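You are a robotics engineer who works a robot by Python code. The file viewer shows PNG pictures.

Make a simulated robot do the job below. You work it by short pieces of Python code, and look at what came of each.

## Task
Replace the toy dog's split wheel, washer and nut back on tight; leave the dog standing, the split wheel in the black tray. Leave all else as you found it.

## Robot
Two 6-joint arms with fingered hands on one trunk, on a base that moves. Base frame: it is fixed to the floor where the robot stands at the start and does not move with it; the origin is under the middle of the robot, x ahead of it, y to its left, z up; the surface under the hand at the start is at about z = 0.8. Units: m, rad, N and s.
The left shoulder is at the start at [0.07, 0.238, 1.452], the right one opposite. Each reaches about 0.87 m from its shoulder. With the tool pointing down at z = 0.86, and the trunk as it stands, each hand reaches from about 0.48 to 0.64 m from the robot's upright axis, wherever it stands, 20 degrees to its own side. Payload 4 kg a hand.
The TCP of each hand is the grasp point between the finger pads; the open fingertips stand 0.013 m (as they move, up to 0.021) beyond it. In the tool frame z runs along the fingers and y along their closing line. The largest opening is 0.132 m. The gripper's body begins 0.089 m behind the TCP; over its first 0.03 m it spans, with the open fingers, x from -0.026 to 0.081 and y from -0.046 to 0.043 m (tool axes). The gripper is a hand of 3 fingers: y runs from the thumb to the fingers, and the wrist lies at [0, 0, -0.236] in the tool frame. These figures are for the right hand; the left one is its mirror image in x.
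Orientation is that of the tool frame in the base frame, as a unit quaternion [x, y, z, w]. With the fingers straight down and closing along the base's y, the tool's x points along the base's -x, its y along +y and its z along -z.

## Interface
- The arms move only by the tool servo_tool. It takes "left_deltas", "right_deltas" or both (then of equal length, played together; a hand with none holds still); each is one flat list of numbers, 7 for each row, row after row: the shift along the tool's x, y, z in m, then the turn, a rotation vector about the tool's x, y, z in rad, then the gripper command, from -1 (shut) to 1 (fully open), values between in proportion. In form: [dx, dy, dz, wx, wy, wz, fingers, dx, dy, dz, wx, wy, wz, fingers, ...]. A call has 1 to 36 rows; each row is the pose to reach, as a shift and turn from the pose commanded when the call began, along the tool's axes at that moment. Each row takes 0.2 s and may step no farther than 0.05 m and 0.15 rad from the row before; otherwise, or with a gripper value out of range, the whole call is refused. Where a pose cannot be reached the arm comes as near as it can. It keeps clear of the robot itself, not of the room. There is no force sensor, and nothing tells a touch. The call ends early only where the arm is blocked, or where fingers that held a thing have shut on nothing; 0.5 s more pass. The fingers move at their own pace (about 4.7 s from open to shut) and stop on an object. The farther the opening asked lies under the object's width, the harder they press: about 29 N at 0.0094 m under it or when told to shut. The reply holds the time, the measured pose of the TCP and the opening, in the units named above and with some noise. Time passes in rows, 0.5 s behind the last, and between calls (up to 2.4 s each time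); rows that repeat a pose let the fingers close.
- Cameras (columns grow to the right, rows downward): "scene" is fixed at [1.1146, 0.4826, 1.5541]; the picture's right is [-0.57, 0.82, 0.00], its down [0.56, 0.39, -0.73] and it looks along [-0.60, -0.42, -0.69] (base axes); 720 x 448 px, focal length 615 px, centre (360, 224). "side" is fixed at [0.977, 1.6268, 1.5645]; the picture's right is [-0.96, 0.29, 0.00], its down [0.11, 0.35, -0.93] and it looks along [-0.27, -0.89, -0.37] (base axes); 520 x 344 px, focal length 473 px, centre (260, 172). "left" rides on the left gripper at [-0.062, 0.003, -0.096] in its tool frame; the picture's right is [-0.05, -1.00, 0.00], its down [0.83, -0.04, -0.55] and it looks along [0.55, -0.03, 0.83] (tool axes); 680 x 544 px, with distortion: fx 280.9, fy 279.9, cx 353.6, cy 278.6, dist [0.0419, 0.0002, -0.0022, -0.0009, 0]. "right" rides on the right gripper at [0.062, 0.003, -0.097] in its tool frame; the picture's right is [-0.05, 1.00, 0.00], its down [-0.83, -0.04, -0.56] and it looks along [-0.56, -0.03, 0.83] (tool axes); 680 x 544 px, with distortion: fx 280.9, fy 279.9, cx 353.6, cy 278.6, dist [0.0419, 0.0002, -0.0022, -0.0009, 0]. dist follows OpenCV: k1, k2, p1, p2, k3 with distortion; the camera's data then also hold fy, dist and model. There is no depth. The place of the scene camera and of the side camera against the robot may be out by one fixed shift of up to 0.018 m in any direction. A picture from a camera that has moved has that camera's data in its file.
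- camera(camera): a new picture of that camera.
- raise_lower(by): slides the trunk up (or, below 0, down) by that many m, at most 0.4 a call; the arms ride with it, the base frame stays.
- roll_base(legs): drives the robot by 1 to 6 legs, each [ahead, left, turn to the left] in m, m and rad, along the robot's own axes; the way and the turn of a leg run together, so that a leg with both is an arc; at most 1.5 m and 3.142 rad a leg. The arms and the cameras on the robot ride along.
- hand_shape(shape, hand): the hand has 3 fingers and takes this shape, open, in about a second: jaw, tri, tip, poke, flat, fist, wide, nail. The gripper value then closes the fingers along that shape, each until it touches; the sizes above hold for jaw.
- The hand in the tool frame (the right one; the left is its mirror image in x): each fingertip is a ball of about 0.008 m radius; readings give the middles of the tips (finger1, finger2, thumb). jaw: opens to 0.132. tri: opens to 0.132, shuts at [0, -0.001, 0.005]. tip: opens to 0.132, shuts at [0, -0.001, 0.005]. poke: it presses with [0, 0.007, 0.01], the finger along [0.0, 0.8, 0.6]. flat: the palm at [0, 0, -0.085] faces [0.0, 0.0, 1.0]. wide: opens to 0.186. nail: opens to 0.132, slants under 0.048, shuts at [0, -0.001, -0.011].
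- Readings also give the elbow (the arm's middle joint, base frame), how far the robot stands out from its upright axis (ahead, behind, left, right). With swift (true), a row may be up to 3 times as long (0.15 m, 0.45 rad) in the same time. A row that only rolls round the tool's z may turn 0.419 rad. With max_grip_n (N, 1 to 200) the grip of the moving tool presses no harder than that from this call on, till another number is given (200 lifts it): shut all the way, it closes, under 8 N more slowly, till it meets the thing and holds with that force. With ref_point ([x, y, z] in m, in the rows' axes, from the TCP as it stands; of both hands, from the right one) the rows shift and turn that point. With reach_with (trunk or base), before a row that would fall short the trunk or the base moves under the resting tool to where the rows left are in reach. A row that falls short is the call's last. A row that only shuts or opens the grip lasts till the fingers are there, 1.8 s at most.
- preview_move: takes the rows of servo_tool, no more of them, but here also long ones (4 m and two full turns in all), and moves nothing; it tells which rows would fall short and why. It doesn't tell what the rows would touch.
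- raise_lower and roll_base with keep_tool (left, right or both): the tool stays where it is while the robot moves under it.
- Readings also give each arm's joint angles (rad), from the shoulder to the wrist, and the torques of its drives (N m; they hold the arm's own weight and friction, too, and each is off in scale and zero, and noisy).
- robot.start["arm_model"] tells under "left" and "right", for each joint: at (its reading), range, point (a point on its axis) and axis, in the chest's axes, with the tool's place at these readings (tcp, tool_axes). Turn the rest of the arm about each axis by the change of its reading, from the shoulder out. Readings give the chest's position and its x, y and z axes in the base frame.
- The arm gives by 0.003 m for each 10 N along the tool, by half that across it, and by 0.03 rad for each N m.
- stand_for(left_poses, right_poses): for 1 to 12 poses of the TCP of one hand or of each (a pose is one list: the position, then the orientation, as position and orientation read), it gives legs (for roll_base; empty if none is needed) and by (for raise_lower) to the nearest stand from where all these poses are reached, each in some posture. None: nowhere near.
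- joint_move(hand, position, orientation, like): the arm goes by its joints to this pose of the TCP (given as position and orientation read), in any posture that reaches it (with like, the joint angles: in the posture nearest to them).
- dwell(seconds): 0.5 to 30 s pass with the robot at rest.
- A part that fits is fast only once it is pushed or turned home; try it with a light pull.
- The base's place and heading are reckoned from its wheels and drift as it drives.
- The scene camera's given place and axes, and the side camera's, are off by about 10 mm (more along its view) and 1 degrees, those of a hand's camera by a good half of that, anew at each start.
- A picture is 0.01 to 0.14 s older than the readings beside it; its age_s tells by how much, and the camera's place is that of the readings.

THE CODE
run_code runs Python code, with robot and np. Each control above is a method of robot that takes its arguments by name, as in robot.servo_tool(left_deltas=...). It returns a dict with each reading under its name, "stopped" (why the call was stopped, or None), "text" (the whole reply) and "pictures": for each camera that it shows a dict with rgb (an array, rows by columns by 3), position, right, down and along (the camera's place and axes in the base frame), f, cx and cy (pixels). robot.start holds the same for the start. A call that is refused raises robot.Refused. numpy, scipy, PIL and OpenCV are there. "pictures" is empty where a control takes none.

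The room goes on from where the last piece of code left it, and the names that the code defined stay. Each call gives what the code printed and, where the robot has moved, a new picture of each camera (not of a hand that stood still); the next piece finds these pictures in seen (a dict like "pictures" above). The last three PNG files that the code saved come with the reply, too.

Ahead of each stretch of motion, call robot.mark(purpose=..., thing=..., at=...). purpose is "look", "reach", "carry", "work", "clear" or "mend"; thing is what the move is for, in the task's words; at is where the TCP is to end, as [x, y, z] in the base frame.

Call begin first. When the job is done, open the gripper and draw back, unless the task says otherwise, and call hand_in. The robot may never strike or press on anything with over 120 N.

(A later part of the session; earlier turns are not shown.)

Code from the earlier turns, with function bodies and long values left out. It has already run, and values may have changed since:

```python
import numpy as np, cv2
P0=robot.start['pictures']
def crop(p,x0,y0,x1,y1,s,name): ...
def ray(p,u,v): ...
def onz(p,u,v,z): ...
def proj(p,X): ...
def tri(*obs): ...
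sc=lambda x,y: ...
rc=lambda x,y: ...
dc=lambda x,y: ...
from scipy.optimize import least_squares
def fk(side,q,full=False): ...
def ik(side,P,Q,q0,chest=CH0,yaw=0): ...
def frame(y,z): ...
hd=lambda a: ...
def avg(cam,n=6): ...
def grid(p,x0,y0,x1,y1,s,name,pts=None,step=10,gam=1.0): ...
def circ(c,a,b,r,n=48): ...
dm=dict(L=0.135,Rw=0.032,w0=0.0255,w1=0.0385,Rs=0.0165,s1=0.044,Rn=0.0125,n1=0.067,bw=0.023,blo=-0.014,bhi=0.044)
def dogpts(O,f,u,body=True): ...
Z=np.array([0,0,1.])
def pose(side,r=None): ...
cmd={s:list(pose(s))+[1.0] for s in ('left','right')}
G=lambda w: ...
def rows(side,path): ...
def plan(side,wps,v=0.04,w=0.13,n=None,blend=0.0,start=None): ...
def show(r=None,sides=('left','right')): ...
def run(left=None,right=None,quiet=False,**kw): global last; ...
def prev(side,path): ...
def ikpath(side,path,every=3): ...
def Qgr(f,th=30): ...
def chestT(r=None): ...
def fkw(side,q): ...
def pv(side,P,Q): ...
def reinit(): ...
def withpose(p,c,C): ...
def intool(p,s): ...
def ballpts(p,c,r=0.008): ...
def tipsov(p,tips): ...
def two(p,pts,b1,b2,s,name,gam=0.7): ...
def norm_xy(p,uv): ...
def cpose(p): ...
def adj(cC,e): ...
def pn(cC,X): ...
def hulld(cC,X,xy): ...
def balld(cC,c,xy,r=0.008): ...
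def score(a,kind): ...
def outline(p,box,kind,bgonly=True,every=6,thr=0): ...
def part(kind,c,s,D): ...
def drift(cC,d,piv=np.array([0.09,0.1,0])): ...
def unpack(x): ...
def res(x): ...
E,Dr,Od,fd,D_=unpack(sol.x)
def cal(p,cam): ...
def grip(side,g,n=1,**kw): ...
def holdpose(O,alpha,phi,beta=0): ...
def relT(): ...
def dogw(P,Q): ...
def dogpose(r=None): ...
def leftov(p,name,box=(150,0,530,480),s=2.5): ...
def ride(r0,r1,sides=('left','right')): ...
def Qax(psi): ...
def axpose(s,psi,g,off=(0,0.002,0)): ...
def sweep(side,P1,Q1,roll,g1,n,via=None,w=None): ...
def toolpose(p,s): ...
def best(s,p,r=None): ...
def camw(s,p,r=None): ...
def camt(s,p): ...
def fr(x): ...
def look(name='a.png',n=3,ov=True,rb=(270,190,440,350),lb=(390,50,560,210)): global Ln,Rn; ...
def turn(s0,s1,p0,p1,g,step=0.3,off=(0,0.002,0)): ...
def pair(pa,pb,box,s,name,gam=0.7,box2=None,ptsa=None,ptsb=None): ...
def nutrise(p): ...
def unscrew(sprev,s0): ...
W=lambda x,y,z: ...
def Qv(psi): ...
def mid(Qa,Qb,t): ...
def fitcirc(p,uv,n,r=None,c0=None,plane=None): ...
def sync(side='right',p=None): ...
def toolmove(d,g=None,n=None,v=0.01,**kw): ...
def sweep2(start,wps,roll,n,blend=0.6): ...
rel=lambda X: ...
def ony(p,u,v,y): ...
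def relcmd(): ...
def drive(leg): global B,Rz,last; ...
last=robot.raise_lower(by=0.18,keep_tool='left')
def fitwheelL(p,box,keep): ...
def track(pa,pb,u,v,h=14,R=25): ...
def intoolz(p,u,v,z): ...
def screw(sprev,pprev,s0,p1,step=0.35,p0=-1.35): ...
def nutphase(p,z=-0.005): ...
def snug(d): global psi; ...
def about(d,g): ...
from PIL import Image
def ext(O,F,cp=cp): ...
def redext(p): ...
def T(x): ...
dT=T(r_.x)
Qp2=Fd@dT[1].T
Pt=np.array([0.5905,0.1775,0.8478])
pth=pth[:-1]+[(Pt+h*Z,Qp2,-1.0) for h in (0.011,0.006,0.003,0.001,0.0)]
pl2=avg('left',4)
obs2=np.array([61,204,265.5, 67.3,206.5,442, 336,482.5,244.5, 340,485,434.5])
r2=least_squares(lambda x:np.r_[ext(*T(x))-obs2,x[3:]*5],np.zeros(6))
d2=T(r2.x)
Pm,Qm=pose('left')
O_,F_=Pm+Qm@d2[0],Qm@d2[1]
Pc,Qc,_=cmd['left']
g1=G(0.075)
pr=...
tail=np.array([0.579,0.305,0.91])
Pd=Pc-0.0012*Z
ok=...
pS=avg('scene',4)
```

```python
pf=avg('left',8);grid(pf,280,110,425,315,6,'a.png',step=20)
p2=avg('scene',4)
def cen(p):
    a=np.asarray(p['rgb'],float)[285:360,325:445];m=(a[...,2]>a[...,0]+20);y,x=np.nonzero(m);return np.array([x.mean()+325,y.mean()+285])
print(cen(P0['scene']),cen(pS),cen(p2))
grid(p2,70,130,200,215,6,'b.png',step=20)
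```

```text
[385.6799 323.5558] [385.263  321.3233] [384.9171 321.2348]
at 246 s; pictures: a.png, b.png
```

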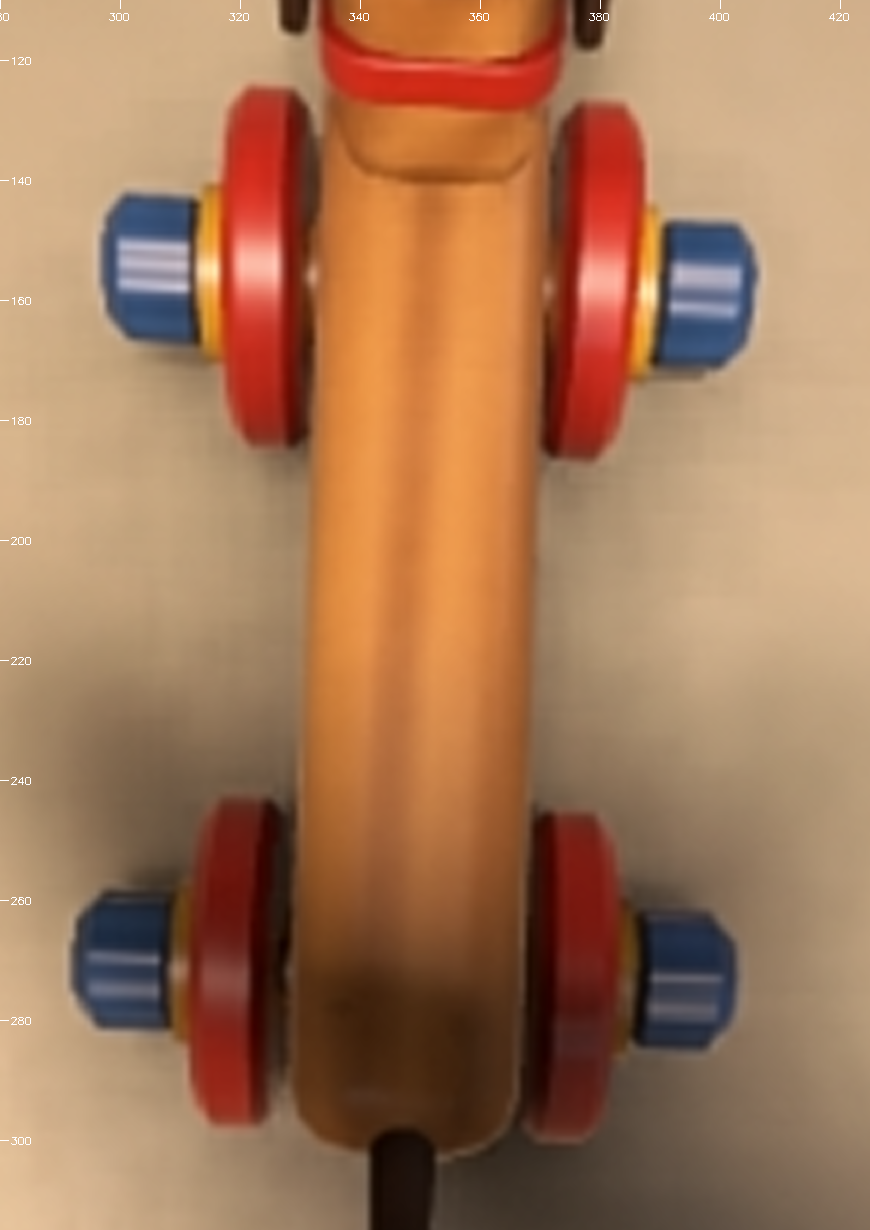

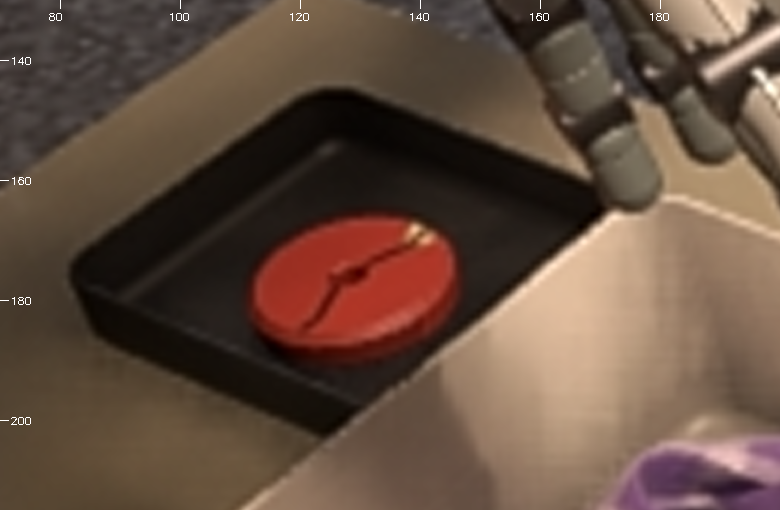

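Request:
hand_in()

```text
Handed in.
```

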